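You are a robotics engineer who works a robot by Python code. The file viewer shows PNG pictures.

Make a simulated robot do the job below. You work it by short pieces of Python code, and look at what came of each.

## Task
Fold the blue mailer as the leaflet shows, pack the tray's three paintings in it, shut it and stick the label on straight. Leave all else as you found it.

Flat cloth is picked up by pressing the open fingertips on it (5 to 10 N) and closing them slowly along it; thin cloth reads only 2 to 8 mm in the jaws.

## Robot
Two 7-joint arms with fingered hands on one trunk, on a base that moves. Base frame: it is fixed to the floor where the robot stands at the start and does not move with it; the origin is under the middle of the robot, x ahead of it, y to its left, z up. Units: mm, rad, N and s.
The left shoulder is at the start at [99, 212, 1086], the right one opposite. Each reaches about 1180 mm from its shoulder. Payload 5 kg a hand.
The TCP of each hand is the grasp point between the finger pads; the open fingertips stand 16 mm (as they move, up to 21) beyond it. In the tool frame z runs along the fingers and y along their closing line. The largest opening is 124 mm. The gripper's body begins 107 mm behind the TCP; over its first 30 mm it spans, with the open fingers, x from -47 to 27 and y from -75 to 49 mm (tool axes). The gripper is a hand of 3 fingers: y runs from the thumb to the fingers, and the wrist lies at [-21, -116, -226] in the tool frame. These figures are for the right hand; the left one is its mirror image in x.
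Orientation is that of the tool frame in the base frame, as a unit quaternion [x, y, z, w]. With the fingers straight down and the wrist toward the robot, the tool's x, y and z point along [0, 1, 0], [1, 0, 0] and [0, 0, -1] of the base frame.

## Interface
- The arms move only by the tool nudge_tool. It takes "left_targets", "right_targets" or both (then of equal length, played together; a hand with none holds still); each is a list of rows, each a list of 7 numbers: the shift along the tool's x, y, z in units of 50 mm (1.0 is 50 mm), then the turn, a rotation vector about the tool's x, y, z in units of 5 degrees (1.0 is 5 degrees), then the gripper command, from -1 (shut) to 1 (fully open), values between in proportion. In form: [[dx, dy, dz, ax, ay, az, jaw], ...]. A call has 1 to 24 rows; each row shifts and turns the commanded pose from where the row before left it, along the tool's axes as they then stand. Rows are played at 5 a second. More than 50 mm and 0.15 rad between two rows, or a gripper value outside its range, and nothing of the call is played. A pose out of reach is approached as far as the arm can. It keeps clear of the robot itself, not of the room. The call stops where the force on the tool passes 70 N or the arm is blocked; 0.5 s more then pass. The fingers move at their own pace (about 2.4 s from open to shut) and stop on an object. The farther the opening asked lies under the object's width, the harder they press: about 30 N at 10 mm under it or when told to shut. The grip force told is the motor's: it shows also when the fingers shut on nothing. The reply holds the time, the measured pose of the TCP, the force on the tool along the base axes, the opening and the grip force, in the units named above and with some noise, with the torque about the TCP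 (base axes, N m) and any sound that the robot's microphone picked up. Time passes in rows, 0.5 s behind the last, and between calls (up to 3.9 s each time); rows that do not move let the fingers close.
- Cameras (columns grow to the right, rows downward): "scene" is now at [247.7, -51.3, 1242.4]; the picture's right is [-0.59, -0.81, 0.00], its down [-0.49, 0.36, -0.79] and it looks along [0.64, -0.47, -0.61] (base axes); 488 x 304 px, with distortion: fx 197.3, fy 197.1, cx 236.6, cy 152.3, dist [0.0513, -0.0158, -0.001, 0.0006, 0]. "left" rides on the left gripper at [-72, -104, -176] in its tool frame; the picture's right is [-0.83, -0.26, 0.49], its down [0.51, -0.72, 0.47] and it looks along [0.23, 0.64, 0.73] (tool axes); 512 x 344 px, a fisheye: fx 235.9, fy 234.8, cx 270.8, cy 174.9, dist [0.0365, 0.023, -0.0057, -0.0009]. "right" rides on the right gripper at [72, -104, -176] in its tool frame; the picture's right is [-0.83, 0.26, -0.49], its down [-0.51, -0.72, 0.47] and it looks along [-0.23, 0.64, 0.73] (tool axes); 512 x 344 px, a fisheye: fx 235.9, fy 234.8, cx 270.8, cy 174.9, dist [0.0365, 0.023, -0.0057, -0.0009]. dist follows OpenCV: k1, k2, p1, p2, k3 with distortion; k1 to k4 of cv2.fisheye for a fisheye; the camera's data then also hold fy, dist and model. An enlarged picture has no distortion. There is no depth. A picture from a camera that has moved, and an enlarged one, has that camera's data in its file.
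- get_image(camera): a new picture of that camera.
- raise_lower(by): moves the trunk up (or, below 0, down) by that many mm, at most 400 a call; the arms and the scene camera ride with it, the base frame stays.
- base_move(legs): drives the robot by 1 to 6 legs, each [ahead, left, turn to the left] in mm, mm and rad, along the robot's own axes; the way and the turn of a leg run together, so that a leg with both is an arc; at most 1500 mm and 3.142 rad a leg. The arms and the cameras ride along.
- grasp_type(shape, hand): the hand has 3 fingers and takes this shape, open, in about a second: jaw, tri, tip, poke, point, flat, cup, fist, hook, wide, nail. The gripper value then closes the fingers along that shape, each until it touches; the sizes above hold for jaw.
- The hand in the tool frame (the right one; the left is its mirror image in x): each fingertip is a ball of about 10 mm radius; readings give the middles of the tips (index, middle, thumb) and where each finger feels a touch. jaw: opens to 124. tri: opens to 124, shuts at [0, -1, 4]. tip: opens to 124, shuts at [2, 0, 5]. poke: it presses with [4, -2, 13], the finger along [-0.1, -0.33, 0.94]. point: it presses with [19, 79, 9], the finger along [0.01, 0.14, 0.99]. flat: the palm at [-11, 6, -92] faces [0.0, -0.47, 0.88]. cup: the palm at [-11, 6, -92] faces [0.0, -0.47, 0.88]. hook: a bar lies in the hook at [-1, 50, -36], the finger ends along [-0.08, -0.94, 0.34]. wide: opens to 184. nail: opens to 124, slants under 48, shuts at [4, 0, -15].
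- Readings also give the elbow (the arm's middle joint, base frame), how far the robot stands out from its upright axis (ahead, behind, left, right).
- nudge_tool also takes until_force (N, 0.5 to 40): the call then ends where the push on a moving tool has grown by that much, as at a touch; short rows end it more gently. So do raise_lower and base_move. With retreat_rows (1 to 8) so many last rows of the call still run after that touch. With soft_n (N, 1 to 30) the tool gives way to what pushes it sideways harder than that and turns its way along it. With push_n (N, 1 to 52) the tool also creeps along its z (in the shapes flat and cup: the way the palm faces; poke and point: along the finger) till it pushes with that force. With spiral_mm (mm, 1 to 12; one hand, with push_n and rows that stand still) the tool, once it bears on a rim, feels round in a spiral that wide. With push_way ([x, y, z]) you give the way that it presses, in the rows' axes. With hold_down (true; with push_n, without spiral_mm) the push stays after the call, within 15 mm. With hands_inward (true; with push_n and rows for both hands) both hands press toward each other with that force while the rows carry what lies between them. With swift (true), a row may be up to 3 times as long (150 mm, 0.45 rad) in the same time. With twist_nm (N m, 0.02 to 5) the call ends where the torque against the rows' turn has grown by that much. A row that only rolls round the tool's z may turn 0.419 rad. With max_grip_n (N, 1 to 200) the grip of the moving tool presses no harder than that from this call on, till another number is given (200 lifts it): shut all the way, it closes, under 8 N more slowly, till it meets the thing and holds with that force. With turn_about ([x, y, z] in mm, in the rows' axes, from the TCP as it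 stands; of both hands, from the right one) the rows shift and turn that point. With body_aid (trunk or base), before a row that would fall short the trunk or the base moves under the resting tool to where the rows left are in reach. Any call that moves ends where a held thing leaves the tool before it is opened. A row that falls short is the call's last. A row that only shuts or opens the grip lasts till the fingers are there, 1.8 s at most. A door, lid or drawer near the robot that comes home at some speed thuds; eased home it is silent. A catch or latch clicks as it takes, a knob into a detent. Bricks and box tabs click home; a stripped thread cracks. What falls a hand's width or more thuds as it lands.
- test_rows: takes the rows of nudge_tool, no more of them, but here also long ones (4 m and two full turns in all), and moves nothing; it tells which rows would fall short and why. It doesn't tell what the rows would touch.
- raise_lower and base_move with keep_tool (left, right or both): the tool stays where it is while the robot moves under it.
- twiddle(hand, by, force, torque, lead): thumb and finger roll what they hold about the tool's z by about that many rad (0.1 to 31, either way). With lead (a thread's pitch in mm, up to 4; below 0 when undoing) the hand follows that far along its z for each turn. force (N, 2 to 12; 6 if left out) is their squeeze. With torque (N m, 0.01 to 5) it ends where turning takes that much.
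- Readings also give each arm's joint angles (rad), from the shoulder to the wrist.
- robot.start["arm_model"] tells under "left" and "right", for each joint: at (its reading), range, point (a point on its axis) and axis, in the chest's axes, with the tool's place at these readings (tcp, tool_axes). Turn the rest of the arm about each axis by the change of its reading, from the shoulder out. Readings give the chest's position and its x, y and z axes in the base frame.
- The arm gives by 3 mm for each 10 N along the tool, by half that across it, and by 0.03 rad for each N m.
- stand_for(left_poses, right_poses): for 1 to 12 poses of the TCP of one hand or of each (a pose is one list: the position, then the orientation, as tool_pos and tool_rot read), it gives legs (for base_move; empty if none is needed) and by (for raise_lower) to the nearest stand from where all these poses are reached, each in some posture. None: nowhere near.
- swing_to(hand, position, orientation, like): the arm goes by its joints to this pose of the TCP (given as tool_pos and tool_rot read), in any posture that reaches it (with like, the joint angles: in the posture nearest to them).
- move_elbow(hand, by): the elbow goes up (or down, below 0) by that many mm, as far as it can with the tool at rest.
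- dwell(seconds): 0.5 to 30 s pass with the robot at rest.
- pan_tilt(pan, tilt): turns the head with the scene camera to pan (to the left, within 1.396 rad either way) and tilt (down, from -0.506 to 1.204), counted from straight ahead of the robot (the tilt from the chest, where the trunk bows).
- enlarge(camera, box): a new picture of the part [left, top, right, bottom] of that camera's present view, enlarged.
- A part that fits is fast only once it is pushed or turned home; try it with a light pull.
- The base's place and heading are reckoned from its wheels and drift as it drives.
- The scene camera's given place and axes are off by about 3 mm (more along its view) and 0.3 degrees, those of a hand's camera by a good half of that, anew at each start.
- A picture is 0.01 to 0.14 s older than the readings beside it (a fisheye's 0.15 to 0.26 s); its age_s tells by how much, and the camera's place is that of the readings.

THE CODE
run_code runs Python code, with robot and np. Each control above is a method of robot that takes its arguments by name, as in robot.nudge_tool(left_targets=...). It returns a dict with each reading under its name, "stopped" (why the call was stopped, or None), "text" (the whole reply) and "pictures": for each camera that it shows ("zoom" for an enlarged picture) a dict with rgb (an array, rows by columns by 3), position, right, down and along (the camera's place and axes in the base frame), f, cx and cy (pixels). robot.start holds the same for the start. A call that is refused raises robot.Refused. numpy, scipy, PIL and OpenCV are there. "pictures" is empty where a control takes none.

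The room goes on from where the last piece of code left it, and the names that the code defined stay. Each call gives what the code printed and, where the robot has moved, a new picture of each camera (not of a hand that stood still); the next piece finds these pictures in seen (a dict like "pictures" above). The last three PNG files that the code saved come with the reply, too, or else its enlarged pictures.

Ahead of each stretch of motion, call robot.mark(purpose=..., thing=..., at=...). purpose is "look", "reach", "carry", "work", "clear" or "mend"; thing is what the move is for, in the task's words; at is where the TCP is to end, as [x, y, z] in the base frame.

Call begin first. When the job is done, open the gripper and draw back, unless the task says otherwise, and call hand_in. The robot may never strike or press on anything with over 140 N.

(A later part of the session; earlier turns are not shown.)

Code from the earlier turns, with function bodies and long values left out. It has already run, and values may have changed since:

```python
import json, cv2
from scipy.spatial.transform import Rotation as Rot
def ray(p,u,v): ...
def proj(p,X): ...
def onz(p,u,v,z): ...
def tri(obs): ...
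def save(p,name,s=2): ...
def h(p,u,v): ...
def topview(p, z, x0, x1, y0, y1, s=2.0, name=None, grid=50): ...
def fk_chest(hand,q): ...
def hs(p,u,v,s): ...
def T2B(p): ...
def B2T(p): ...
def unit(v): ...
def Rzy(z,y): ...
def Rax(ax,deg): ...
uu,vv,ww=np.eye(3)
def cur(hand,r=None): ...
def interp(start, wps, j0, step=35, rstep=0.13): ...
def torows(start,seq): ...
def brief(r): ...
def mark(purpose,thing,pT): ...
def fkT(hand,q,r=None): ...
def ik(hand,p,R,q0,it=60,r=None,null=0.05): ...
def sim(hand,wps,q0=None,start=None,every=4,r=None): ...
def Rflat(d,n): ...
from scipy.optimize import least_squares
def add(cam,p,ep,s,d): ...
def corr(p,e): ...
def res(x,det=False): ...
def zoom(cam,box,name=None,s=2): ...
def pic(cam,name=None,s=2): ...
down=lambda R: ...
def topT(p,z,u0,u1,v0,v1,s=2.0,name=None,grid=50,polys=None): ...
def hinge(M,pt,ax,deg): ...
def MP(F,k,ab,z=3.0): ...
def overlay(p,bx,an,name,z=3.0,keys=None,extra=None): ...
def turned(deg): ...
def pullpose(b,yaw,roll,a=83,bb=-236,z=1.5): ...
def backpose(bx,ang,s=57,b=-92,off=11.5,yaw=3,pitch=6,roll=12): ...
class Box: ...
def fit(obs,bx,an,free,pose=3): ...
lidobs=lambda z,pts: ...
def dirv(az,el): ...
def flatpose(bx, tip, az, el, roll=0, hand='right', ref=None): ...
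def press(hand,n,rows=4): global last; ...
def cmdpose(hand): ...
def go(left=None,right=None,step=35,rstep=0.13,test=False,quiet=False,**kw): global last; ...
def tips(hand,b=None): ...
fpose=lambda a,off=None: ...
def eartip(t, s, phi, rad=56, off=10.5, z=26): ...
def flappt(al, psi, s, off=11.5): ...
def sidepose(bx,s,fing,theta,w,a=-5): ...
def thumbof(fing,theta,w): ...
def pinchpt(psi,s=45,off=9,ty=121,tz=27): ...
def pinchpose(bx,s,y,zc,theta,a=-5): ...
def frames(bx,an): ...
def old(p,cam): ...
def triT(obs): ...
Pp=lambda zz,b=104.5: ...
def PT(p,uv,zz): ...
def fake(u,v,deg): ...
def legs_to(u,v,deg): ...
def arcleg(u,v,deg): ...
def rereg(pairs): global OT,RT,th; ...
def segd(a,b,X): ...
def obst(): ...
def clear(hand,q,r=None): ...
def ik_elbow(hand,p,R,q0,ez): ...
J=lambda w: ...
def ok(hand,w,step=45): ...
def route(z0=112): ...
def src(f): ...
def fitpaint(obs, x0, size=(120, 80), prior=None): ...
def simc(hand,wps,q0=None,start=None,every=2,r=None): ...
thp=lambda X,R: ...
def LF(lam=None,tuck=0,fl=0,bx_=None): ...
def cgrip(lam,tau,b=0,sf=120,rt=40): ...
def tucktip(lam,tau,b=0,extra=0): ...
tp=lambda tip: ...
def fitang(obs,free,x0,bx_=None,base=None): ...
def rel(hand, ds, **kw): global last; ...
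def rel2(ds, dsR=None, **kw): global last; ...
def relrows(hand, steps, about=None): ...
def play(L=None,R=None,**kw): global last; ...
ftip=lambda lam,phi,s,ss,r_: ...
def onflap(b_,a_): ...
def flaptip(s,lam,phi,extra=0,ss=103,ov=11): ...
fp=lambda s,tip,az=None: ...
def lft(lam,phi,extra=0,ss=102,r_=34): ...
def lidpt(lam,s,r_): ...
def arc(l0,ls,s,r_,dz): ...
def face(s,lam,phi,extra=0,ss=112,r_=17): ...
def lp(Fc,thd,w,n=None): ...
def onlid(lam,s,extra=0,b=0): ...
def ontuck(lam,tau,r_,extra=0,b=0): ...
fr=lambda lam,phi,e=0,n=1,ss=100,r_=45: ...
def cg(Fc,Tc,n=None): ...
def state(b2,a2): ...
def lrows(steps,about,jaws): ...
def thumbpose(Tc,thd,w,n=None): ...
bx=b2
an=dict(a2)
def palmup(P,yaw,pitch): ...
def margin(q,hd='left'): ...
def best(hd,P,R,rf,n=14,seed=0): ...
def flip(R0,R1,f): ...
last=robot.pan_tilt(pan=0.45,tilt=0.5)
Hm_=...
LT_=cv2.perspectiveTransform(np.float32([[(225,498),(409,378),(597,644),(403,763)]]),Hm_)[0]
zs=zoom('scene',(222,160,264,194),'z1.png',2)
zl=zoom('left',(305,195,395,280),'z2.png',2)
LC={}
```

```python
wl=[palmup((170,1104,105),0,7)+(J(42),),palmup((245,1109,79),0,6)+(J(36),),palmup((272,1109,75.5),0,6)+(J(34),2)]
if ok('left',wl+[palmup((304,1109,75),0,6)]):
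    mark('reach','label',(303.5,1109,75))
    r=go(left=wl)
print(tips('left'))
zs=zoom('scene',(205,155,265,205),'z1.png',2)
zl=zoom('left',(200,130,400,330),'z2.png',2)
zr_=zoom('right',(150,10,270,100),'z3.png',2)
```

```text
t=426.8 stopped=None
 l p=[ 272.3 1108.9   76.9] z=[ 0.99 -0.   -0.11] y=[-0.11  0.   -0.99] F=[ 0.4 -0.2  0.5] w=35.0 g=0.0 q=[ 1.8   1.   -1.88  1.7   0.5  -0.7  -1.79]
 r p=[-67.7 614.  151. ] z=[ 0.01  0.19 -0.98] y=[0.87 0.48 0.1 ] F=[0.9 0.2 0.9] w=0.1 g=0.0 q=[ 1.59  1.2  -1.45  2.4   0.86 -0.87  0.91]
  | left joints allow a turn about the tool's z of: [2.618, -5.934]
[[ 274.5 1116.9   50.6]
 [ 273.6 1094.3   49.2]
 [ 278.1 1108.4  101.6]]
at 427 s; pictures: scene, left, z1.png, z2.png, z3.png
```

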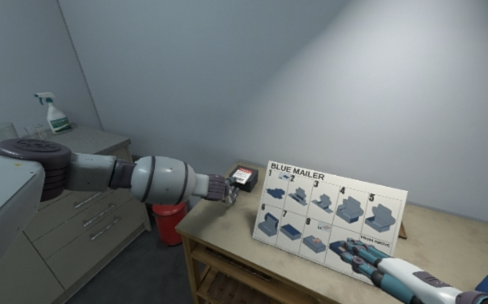

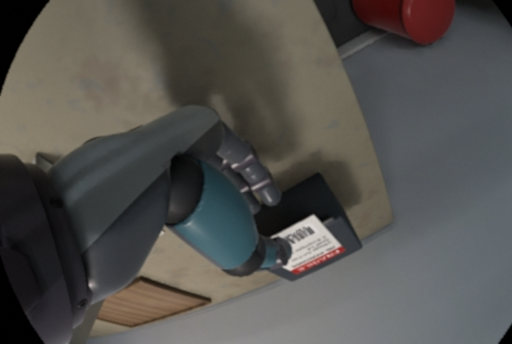

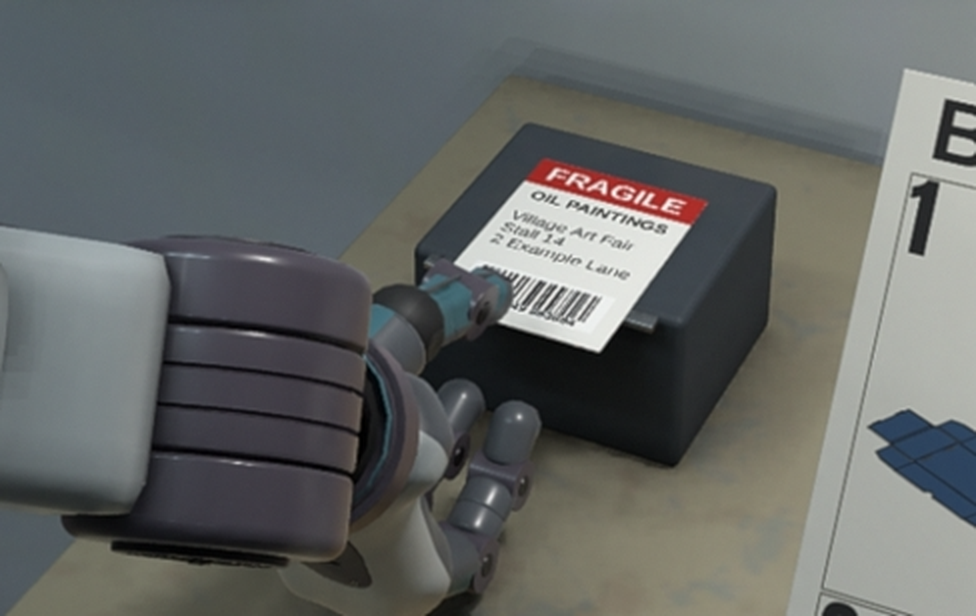

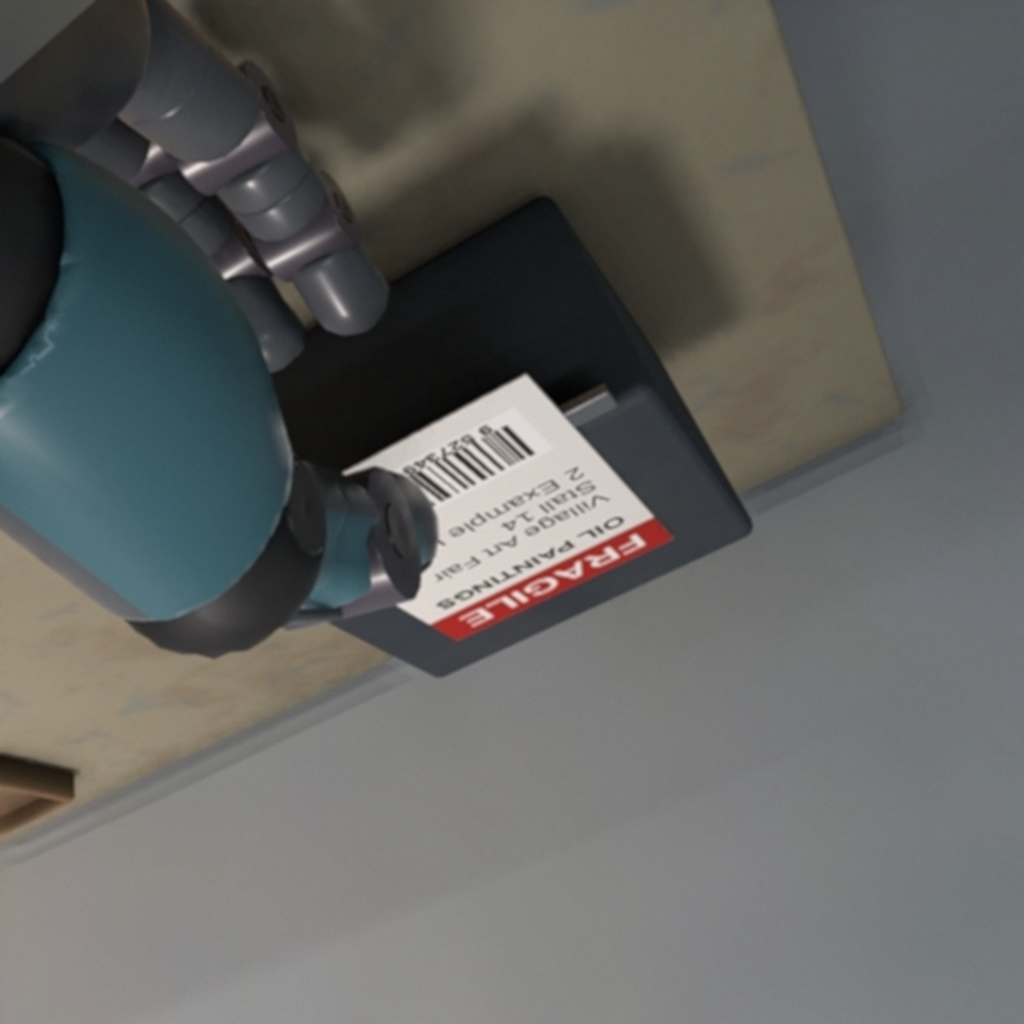

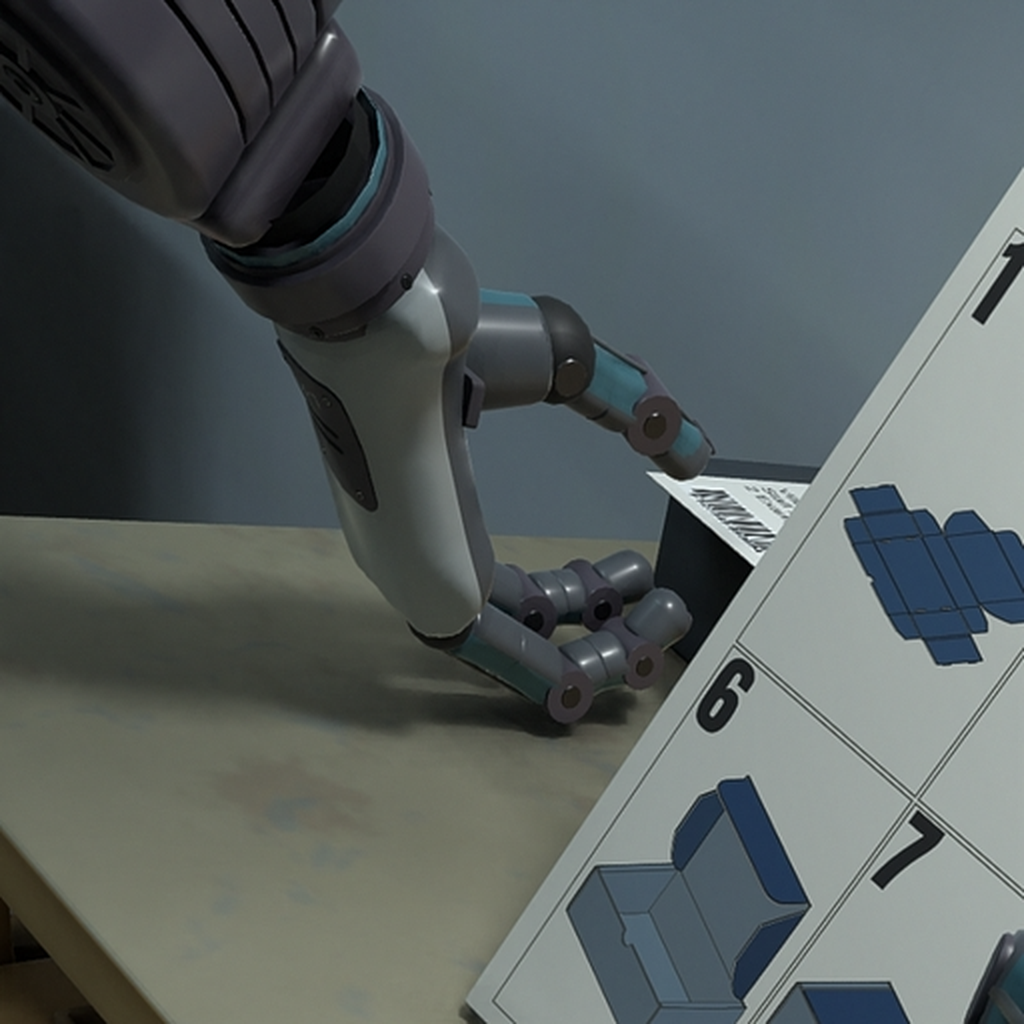

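```python
print(triT([(zl,(527,374)),(zr_,(647,472))]),triT([(zl,(673,538)),(zs,(544,158))]),triT([(zl,(455,641)),(zs,(707,199))]),np.round(PT(zl,(527,374),74.5),1),np.round(PT(zs,(601,353),74.5),1))
pc,Rc=cur('left'); thumb=pc+Rc@np.array(last['left_fingertips'][2])
print('thumb seen',triT([(zr_,(688,455)),(zs,(492,287))]),thumb,'middle',triT([(zr_,(666,614)),(zs,(516,424))]),tips('left')[1])
```

```text
(array([ 296.1, 1145.2,   74.8]), array([0.4, 0.4])) (array([ 410.1, 1144.5,   74.7]), array([0.3, 0.3])) (array([ 408.3, 1068.5,   75.8]), array([0.9, 0.9])) [ 295.8 1145.2   74.5] [ 295.8 1068.4   74.5]
thumb seen (array([ 284.7, 1110. ,   98.8]), array([1., 1.])) [ 278.05  1108.396  101.623] middle (array([ 276.6, 1095.6,   44.1]), array([0.5, 0.5])) [ 273.6 1094.3   49.2]
at 427 s; pictures: none, as the robot has not moved
```

```python
Pg,Rg=palmup((303,1109,76),0,5)
r=go(left=[(Pg,Rg,J(20),3)],until_force=4,quiet=True); print(r['stopped'])
r=go(left=[(Pg,Rg,-1,1),(Pg,Rg,-1,4)],max_grip_n=14)
print(tips('left'),last['left_fingertips'])
zs=zoom('scene',(205,155,265,205),'z1.png',2)
zl=zoom('left',(200,130,400,330),'z2.png',2)
zr_=zoom('right',(190,30,250,80),'z3.png',2)
```

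```text
None
t=430.0 stopped=None
 l p=[ 304.9 1109.1   76. ] z=[ 1.   -0.   -0.09] y=[-0.09 -0.   -1.  ] F=[ 0.3  0.4 -0.7] w=0.0 g=14.3 q=[ 1.79  0.95 -1.87  1.61  0.52 -0.66 -1.81]
 r p=[-68.1 614.1 151.2] z=[ 0.01  0.19 -0.98] y=[0.87 0.48 0.1 ] F=[ 0.5 -0.7  0.4] w=0.1 g=0.1 q=[ 1.59  1.2  -1.45  2.4   0.86 -0.87  0.91]
  | left_mean force: [0.17, -0.02, -0.04]
  | left_touch: [[-8.2, -2.6, 4.1], [14.8, -2.3, 3.8], [-0.6, -1.6, 4.1]]
  | right_mean force: [0.03, 0.1, 0.12]
  | left joints allow a turn about the tool's z of: [2.618, -5.934]
[[ 309.8 1116.5   69.6]
 [ 309.7 1094.1   68.7]
 [ 309.6 1108.5   86.8]] [[-7.5, 5.9, 5.4], [14.9, 6.9, 5.5], [0.6, -11.2, 3.8]]
at 430 s; pictures: scene, left, z1.png, z2.png, z3.png
```

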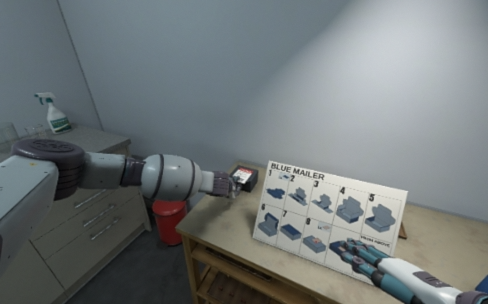

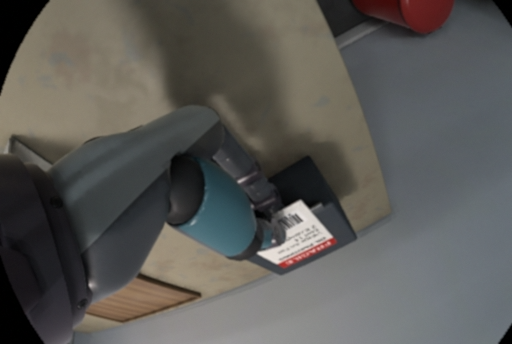

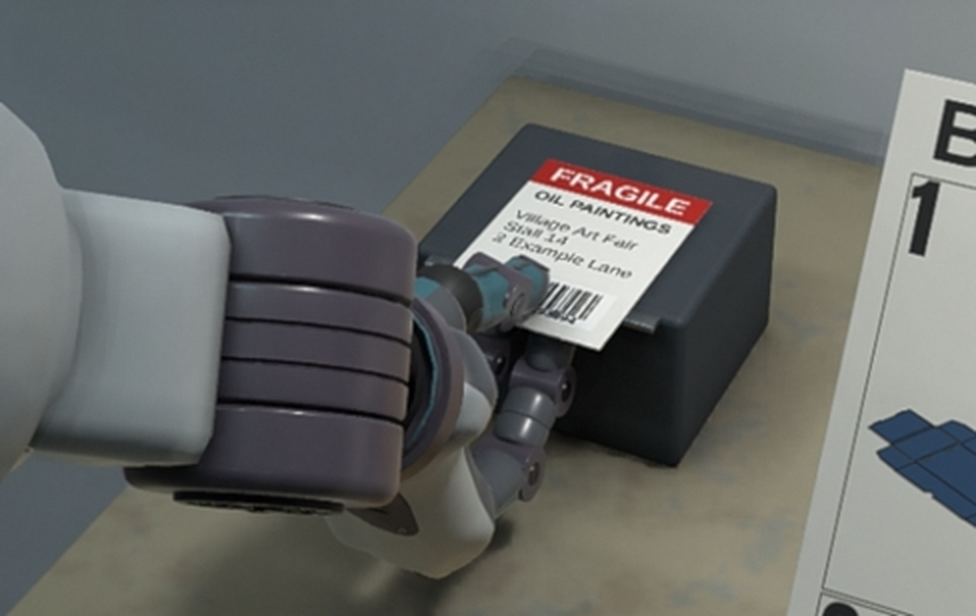

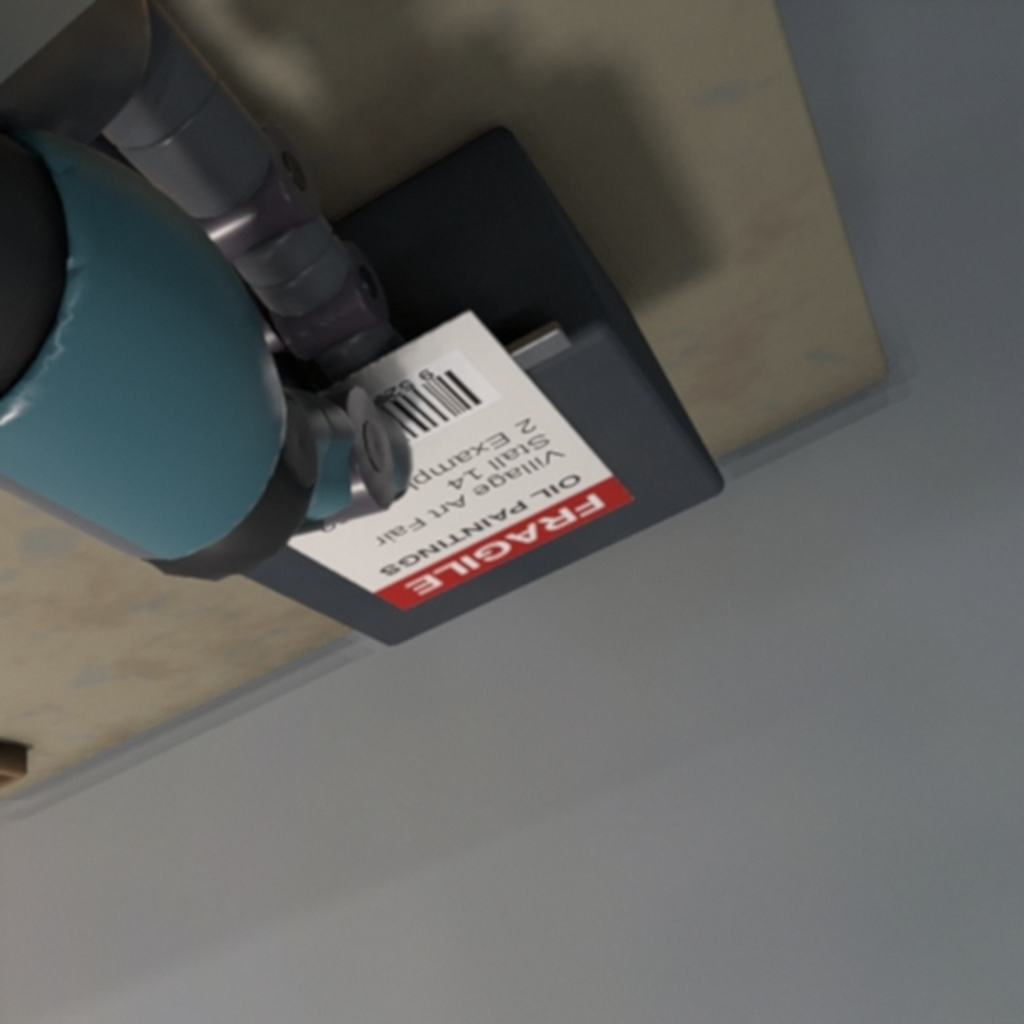

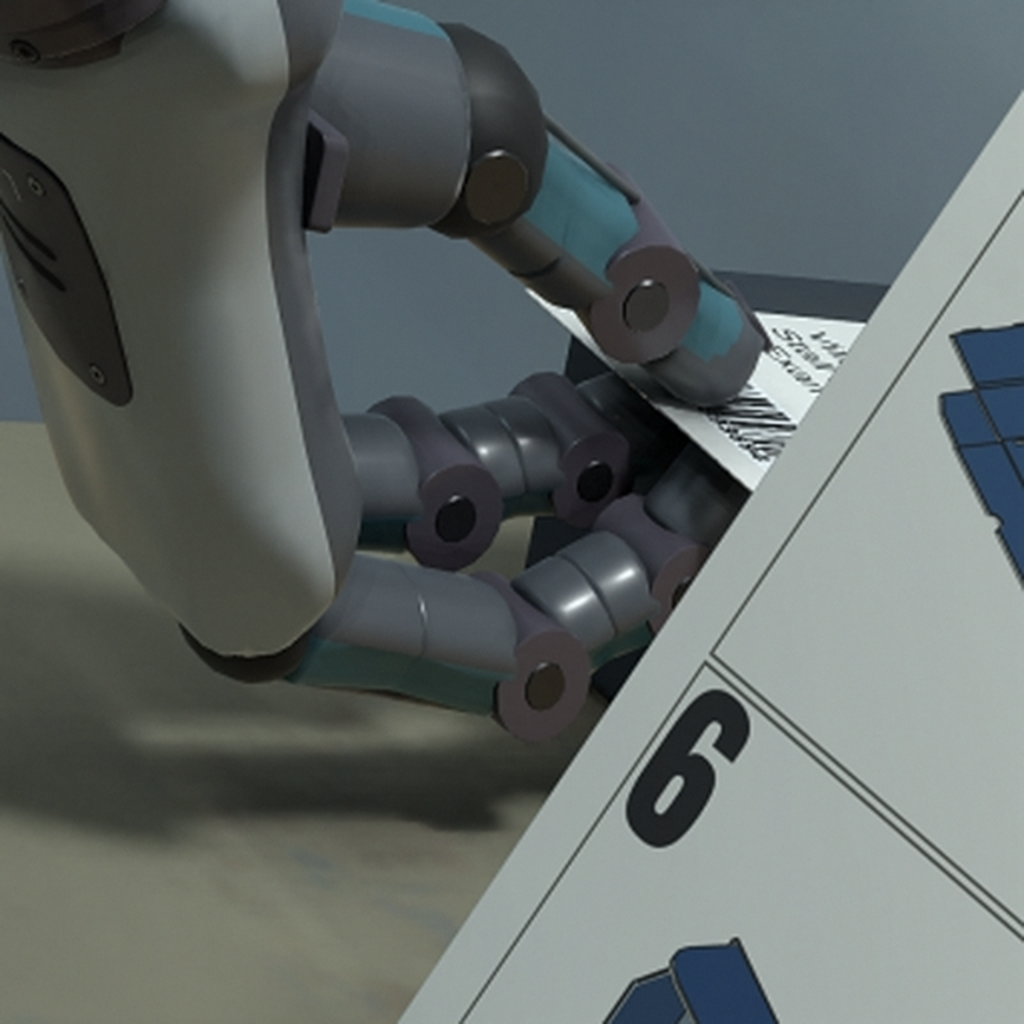

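```python
pc,Rc=cur('left')
mark('carry','label',pc+[-30,0,30])
r=go(left=[(pc+[-3,0,4],Rc,None,1),(pc+[-14,0,16],Rc,None,2),(pc+[-30,0,30],Rc,None,2)],until_force=6)
zs=zoom('scene',(205,150,265,200),'z1.png',2)
zl=zoom('left',(200,130,400,330),'z2.png',2)
zr_=zoom('right',(170,15,250,80),'z3.png',2)
```

```text
t=432.4 stopped=None
 l p=[ 274.5 1107.1  106.3] z=[ 1.    0.   -0.09] y=[-0.09 -0.   -1.  ] F=[ 0.5 -0.   0.1] w=0.0 g=13.9 q=[ 1.83  1.01 -1.86  1.73  0.52 -0.72 -1.82]
 r p=[-67.9 614.  151. ] z=[ 0.01  0.19 -0.98] y=[0.87 0.48 0.1 ] F=[ 0.8  0.6 -0.1] w=0.1 g=0.0 q=[ 1.59  1.2  -1.45  2.4   0.86 -0.87  0.91]
  | left_touch: [[-9.2, -2.4, 3.5], [15.8, -1.6, 4.1], [0.3, -2.5, 3.6]]
  | left joints allow a turn about the tool's z of: [2.443, -5.934]
at 432 s; pictures: scene, left, z1.png, z2.png, z3.png
```

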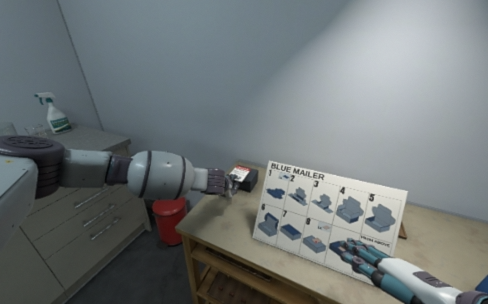

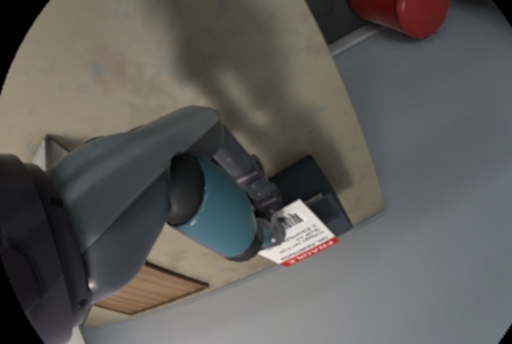

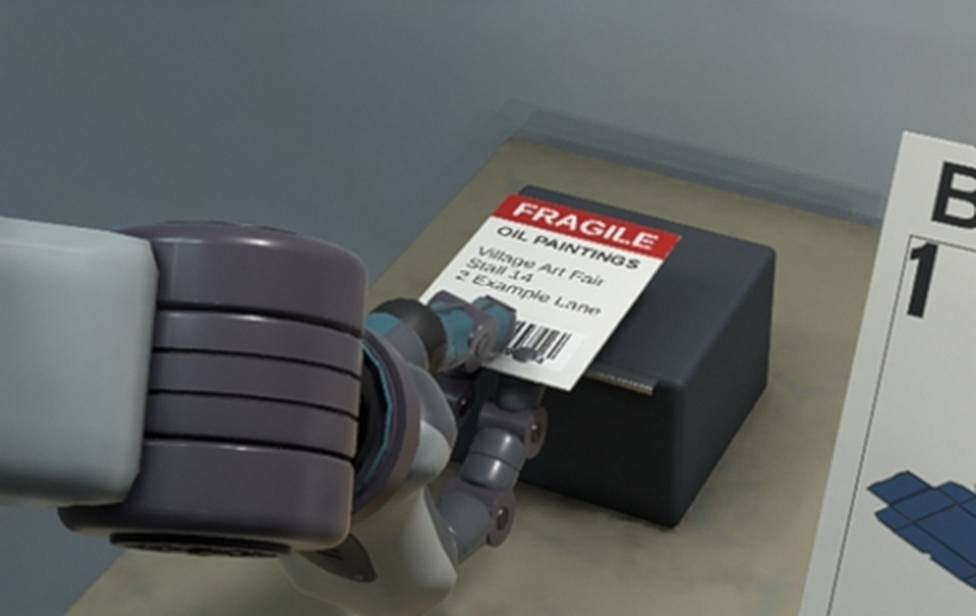

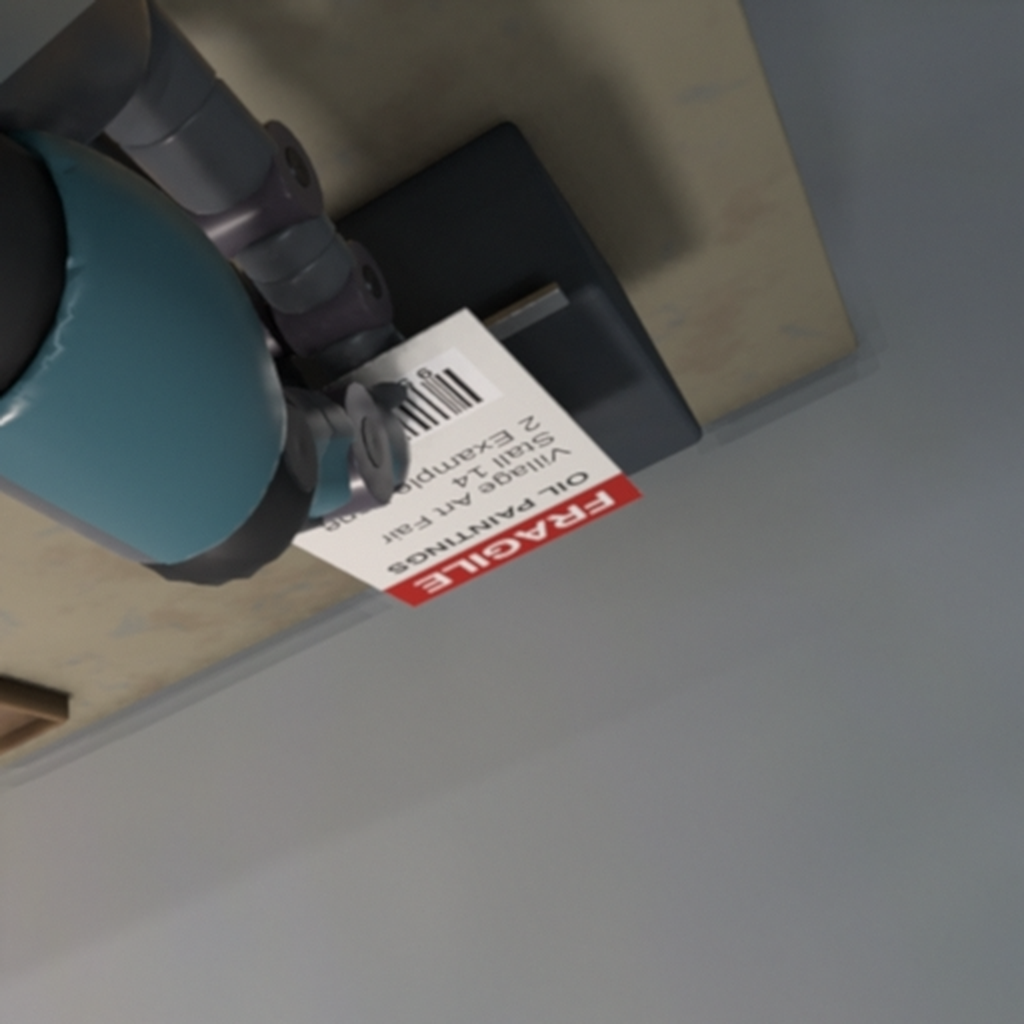

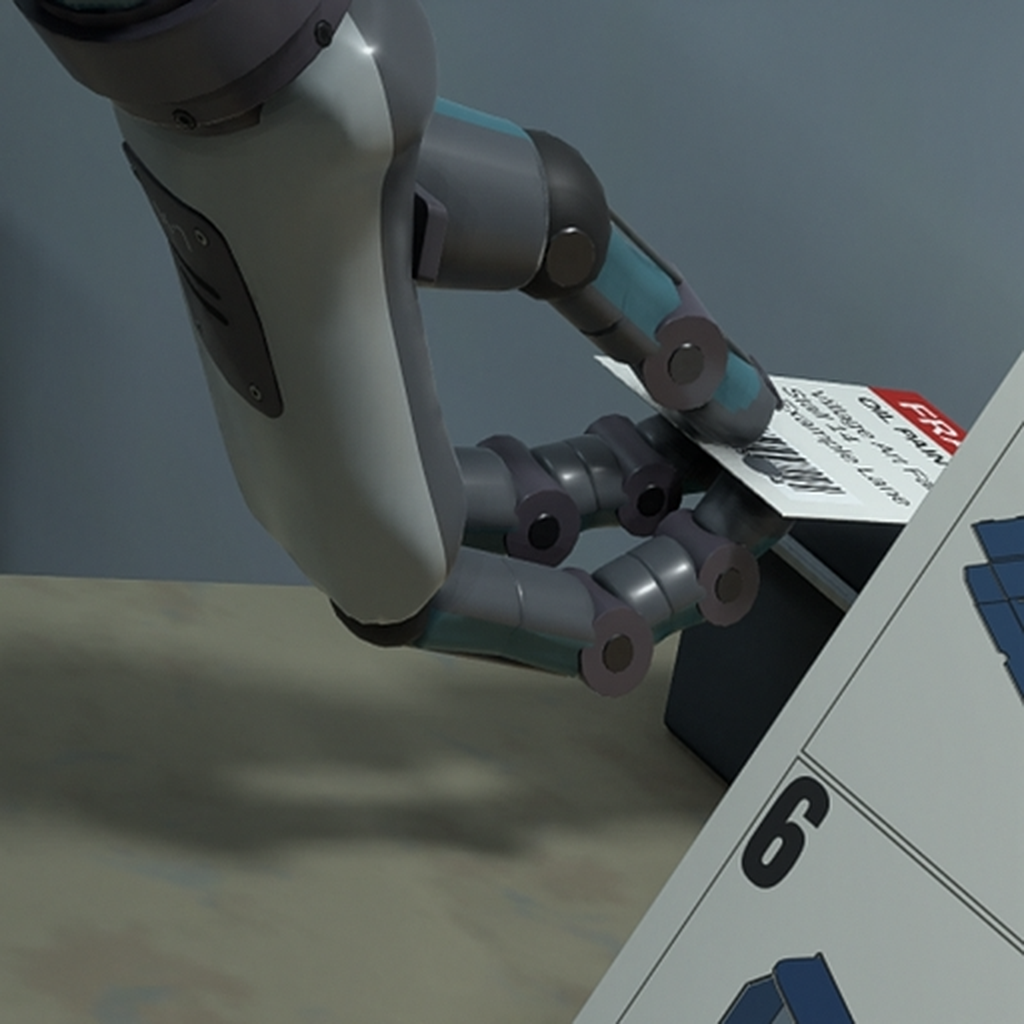

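```python
LS=(114.3,76.3)
def fitlabel(obs,P0,R0):
    def un(x): return P0+x[:3],Rot.from_rotvec(np.radians(x[3:6])).as_matrix()@R0
    def f(x):
        c,R=un(x); out=[]
        for p,uv,(su,sv) in obs:
            out+=list((proj(p,[T2B(c+R@np.array([su*LS[0]/2,sv*LS[1]/2,0]))])[0]+.5)*p['s']-.5-np.array(uv))
        return np.array(out+list(x*0.02))
    so=least_squares(f,np.zeros(6)); c,R=un(so.x); print('label',np.round(c,1),'yaw/pitch/roll',np.round(Rot.from_matrix(R).as_euler('ZYX',degrees=True),1),np.round(so.fun[:2*len(obs)])); return c,R
cL,RL=fitlabel([(zl,(466,307),(-1,1)),(zl,(643,494),(1,1)),(zl,(414,606),(1,-1)),(zs,(572,390),(-1,-1)),(zs,(683,234),(1,-1)),(zs,(512,193),(1,1)),(zr_,(594,356),(-1,1)),(zr_,(782,517),(-1,-1))],np.array([323,1105,105.]),np.eye(3))
pc,Rc=cur('left'); tL=Rc.T@(cL-pc); RinH=Rc.T@RL; print(np.round(tL,1),np.round(RinH,3))
def labelpose(far,yaw,pitch,roll=0):
    # far: middle of the label's far edge (T); returns the TCP pose
    R=Rax(ww,yaw)@Rax(vv,pitch)@Rax(uu,roll); c=np.array(far,float)-R[:,0]*LS[0]/2; Rh=R@RinH.T
    return c-Rh@tL,Rh
Pl=labelpose(bx.P((57,-20,73.5)),bx.deg,21); print(np.round(bx.inv(Pl[0]),1))
def rpress(a,b,z,az=55,el=-32,roll=12): return flatpose(bx,(a,b,z),az,el,roll)
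for st in ((-640,170,-3),(-640,130,-8),(-680,200,-8),(-620,230,-12)):
    rf=fake(*st); print(st)
    q=np.array(last['left_joint angles'])
    for P_ in (Pl,(Pl[0]-bx.R[:,0]*70+[0,0,20],Pl[1])):
        q,ep,er,pp=ik('left',*P_,q,r=rf); print('  L',np.round(q,2),'%.1f'%ep,np.round(pp[3]),np.round(pp[5]))
    q=np.array(last['right_joint angles'])
    for P_ in (rpress(48,-20,86),rpress(-45,-20,82)):
        q,ep,er,pp=ik('right',*P_,q,r=rf); print('  R',np.round(q,2),'%.1f'%ep,np.round(pp[3]),np.round(pp[5]))
```

```text
label [ 321.5 1106.9  105.3] yaw/pitch/roll [ 0.7  0.8 -0.7] [ 2.  8.  2.  1.  2.  4. -2.  1. -1.  5. -2.  6. -3.  6. -2.  0.]
[ 0.3 -3.  47. ] [[-0.009 -1.    -0.009]
 [-0.071  0.009 -0.997]
 [ 0.997 -0.008 -0.071]]
[-40.2 -19.3 111.2]
(-640, 170, -3)
  L [ 1.8   0.6  -1.71  1.99  0.85 -1.32 -1.73] 0.0 [-150.  600.  388.] [-73. 171. 311.]
  L [ 1.8   0.65 -1.71  2.18  0.83 -1.41 -1.63] 0.0 [-161.  620.  392.] [-142.  181.  331.]
  R [ 1.63  0.76 -1.46  1.77  1.31 -0.91  0.3 ] 0.0 [-261. -366.  343.] [ 23. -29. 302.]
  R [ 1.54  0.84 -1.42  2.02  1.14 -0.95  0.49] 0.0 [-297. -393.  325.] [-69. -15. 298.]
(-640, 130, -8)
  L [ 1.78  0.8  -1.7   2.08  0.84 -1.3  -1.75] 0.0 [-158.  598.  392.] [-73. 171. 311.]
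  L [ 1.76  0.85 -1.67  2.26  0.81 -1.4  -1.66] 0.0 [-174.  619.  389.] [-142.  181.  331.]
  R [ 1.63  0.59 -1.46  1.71  1.28 -0.94  0.33] 0.0 [-253. -374.  330.] [ 23. -29. 302.]
  R [ 1.56  0.66 -1.44  1.96  1.11 -0.99  0.52] 0.0 [-286. -401.  308.] [-69. -15. 298.]
(-680, 200, -8)
  L [ 1.8   0.63 -1.7   1.91  0.88 -1.3  -1.75] 0.0 [-159.  598.  392.] [-73. 171. 311.]
  L [ 1.8   0.68 -1.69  2.1   0.85 -1.4  -1.64] 0.0 [-169.  619.  394.] [-142.  181.  331.]
  R [ 1.65  0.64 -1.45  1.59  1.42 -0.92  0.12] 0.0 [-306. -323.  340.] [ 23. -29. 302.]
  R [ 1.57  0.74 -1.42  1.87  1.26 -0.95  0.32] 0.0 [-347. -358.  323.] [-69. -15. 298.]
(-620, 230, -12)
  L [ 1.8   0.67 -1.72  2.06  0.83 -1.39 -1.58] 0.0 [-79. 606. 391.] [-73. 171. 311.]
  L [ 1.83  0.68 -1.76  2.23  0.83 -1.47 -1.45] 0.0 [-80. 614. 404.] [-142.  181.  331.]
  R [ 1.64  0.68 -1.46  1.73  1.39 -0.92  0.16] 0.0 [-298. -332.  339.] [ 23. -29. 302.]
  R [ 1.55  0.78 -1.43  1.98  1.23 -0.95  0.34] 0.0 [-344. -361.  321.] [-69. -15. 298.]
at 432 s; pictures: none, as the robot has not moved
```

```python
Rmid=Rax(ww,-4)@Rax(vv,6)@Rc
wl=[(np.array([200,1105,135.]),Rc),(np.array([35,1050,175.]),Rmid)]
if ok('left',wl):
    mark('carry','label',(-5,340,175))
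    r=go(left=wl)
    if not r['stopped']:
        last=robot.base_move(legs=[arcleg(-640,30,0)]); brief(last)
        last=robot.pan_tilt(pan=0.2,tilt=0.6)
p=pic('scene','s.png',2); overlay(p,bx,an,'s.png',keys=['lid','F'])
```

```text
t=434.6 stopped=None
 l p=[  33.5 1053.2  174.5] z=[ 0.98 -0.06 -0.19] y=[-0.19  0.01 -0.98] F=[-0.1 -0.9 -0.3] w=0.0 g=14.4 q=[ 1.87  1.32 -1.86  2.38  0.54 -1.04 -1.81]
 r p=[-68.4 614.  151.2] z=[ 0.01  0.19 -0.98] y=[0.87 0.48 0.1 ] F=[ 0.3  0.7 -0.6] w=0.1 g=0.0 q=[ 1.58  1.2  -1.46  2.4   0.85 -0.86  0.91]
  | left_touch: [[-8.7, -1.6, 3.9], [15.0, -2.8, 3.6], [-1.1, -2.0, 4.0]]
  | left joints allow a turn about the tool's z of: [1.92, -1.047]
t=441.2 stopped=None
 l p=[ -5.3 332.4 174.2] z=[ 0.98 -0.06 -0.19] y=[-0.19  0.01 -0.98] F=[-0.   0.9 -0.2] w=0.0 g=14.0 q=[ 1.87  1.32 -1.86  2.38  0.54 -1.04 -1.81]
 r p=[-104.2 -107.9  151.3] z=[ 0.01  0.19 -0.98] y=[0.87 0.49 0.1 ] F=[0.2 0.3 0.3] w=0.1 g=0.1 q=[ 1.58  1.2  -1.46  2.4   0.85 -0.86  0.91]
  | left_touch: [[-8.6, -0.8, 4.3], [15.6, -1.9, 3.2], [0.4, -1.6, 4.0]]
at 442 s; pictures: scene, right, left, s.png
```

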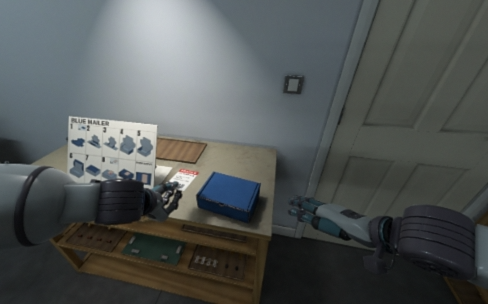

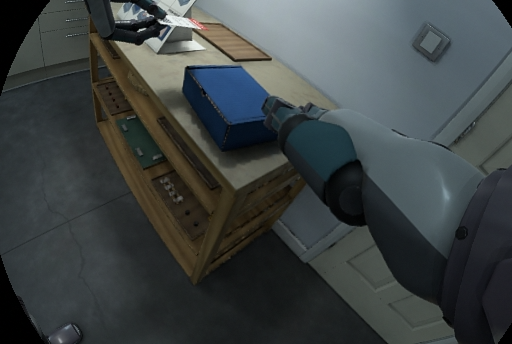

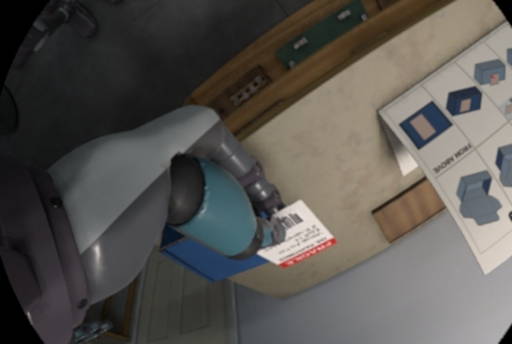

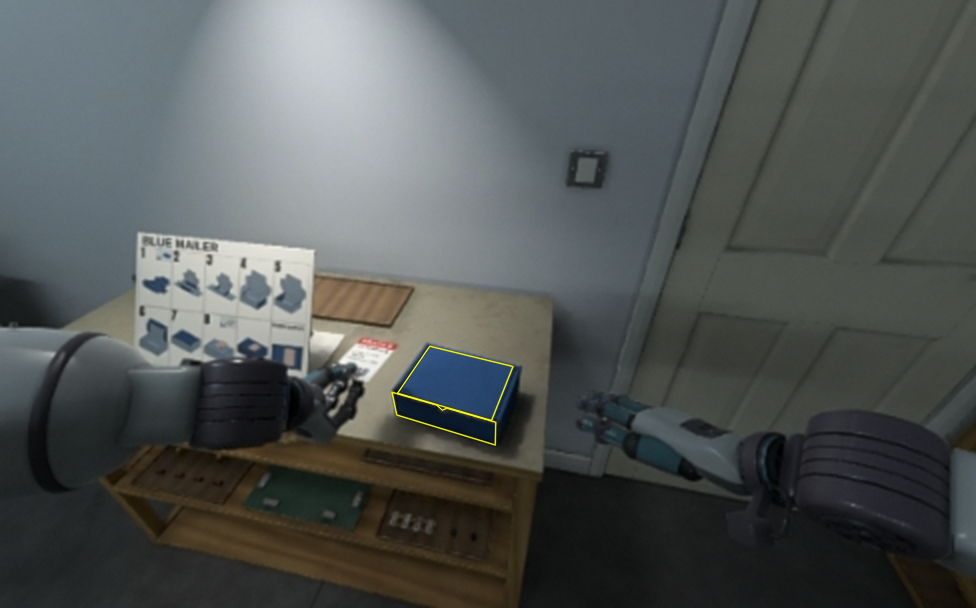

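```python
zs=zoom('scene',(190,165,268,228),'z1.png',2)
zr_=zoom('right',(165,50,300,160),'z2.png',2)
zs2=zoom('scene',(160,160,210,200),'z3.png',2)
```

```text
at 442 s; pictures: z1.png, z2.png, z3.png
```

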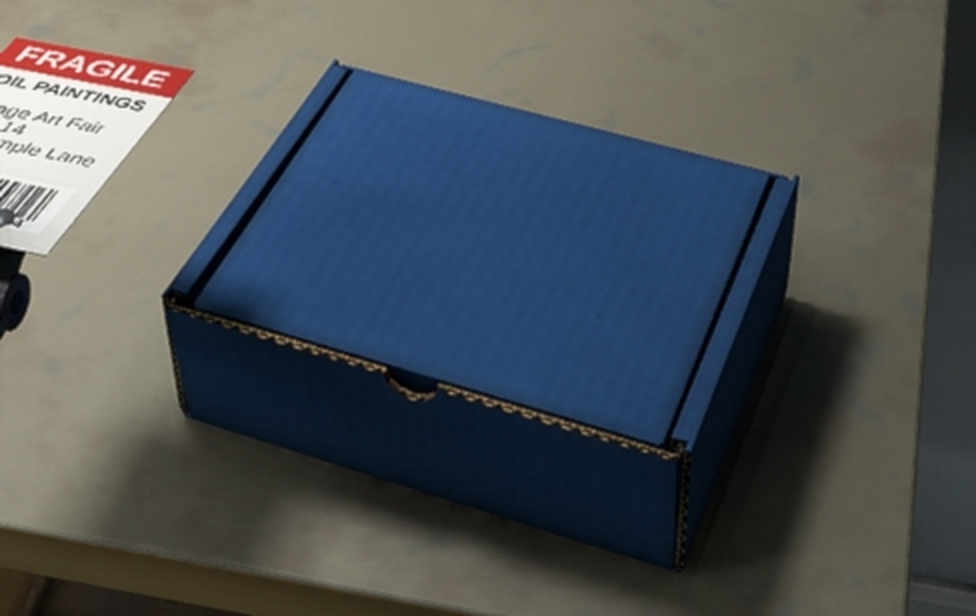

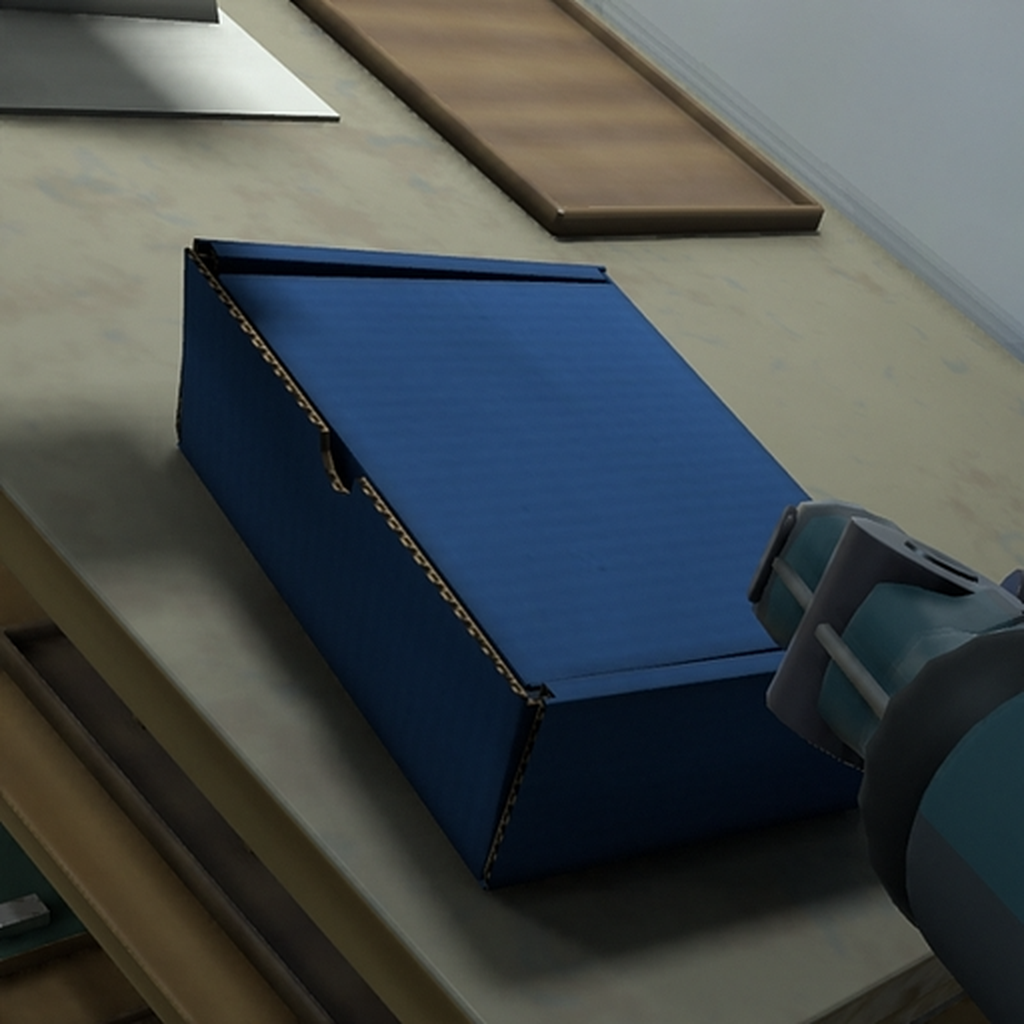

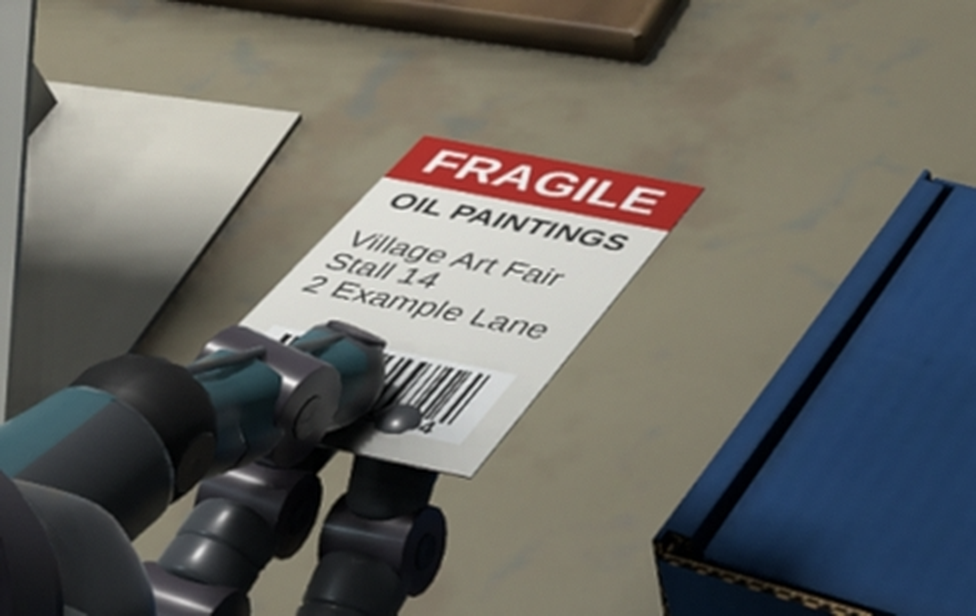

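```python
zl=zoom('left',(200,130,400,330),'z1.png',2); zr2_=zoom('right',(140,0,230,60),'z2.png',2)
for nm,a_,b_ in [('BL',(352,69),(610,281)),('FL',(196,302),(218,275)),('FR',(664,443),(527,684)),('botFR',(679,571),(486,887)),('botFL',(186,417),(178,446)),('ridgeFL',(163,293),(194,239))]:
    X,e=triT([(zs,a_),(zr_,b_)]); print(nm,X,e,np.round(bx.inv(X),1))
C4=[PT(zs,(352,69),73),PT(zs,(771,175),73),PT(zs,(664,443),69.5),PT(zs,(196,302),69.5)]
print(np.round([bx.inv(c) for c in C4],1))
for i in range(4):
    d=C4[(i+1)%4]-C4[i]; print(round((np.degrees(np.arctan2(d[1],d[0]))+45)%90-45,2),round(np.linalg.norm(d),1))
```

```text
BL [214.1 261.4  73.6] [0. 0.] [74.3 93.2 73.6]
FL [ 66.9 283.2  69.6] [1. 1.] [-74.5  92.6  69.6]
FR [34.1 89.9 71.4] [0.2 0.2] [ -77.7 -103.5   71.4]
botFR [33.2 81.5  0.4] [0.4 0.4] [ -77.4 -111.9    0.4]
botFL [ 66.  294.5   0.9] [0.2 0.2] [-77.1 103.6   0.9]
ridgeFL [ 65.9 296.   73.6] [0.6 0.6] [-77.4 105.1  73.6]
[[  75.    93.6   73. ]
 [  72.6 -104.1   73. ]
 [ -76.  -103.    69.5]
 [ -73.1   92.9   69.5]]
-9.38 197.7
-9.11 148.6
-9.51 196.0
-8.43 148.2
at 442 s; pictures: z1.png, z2.png
```

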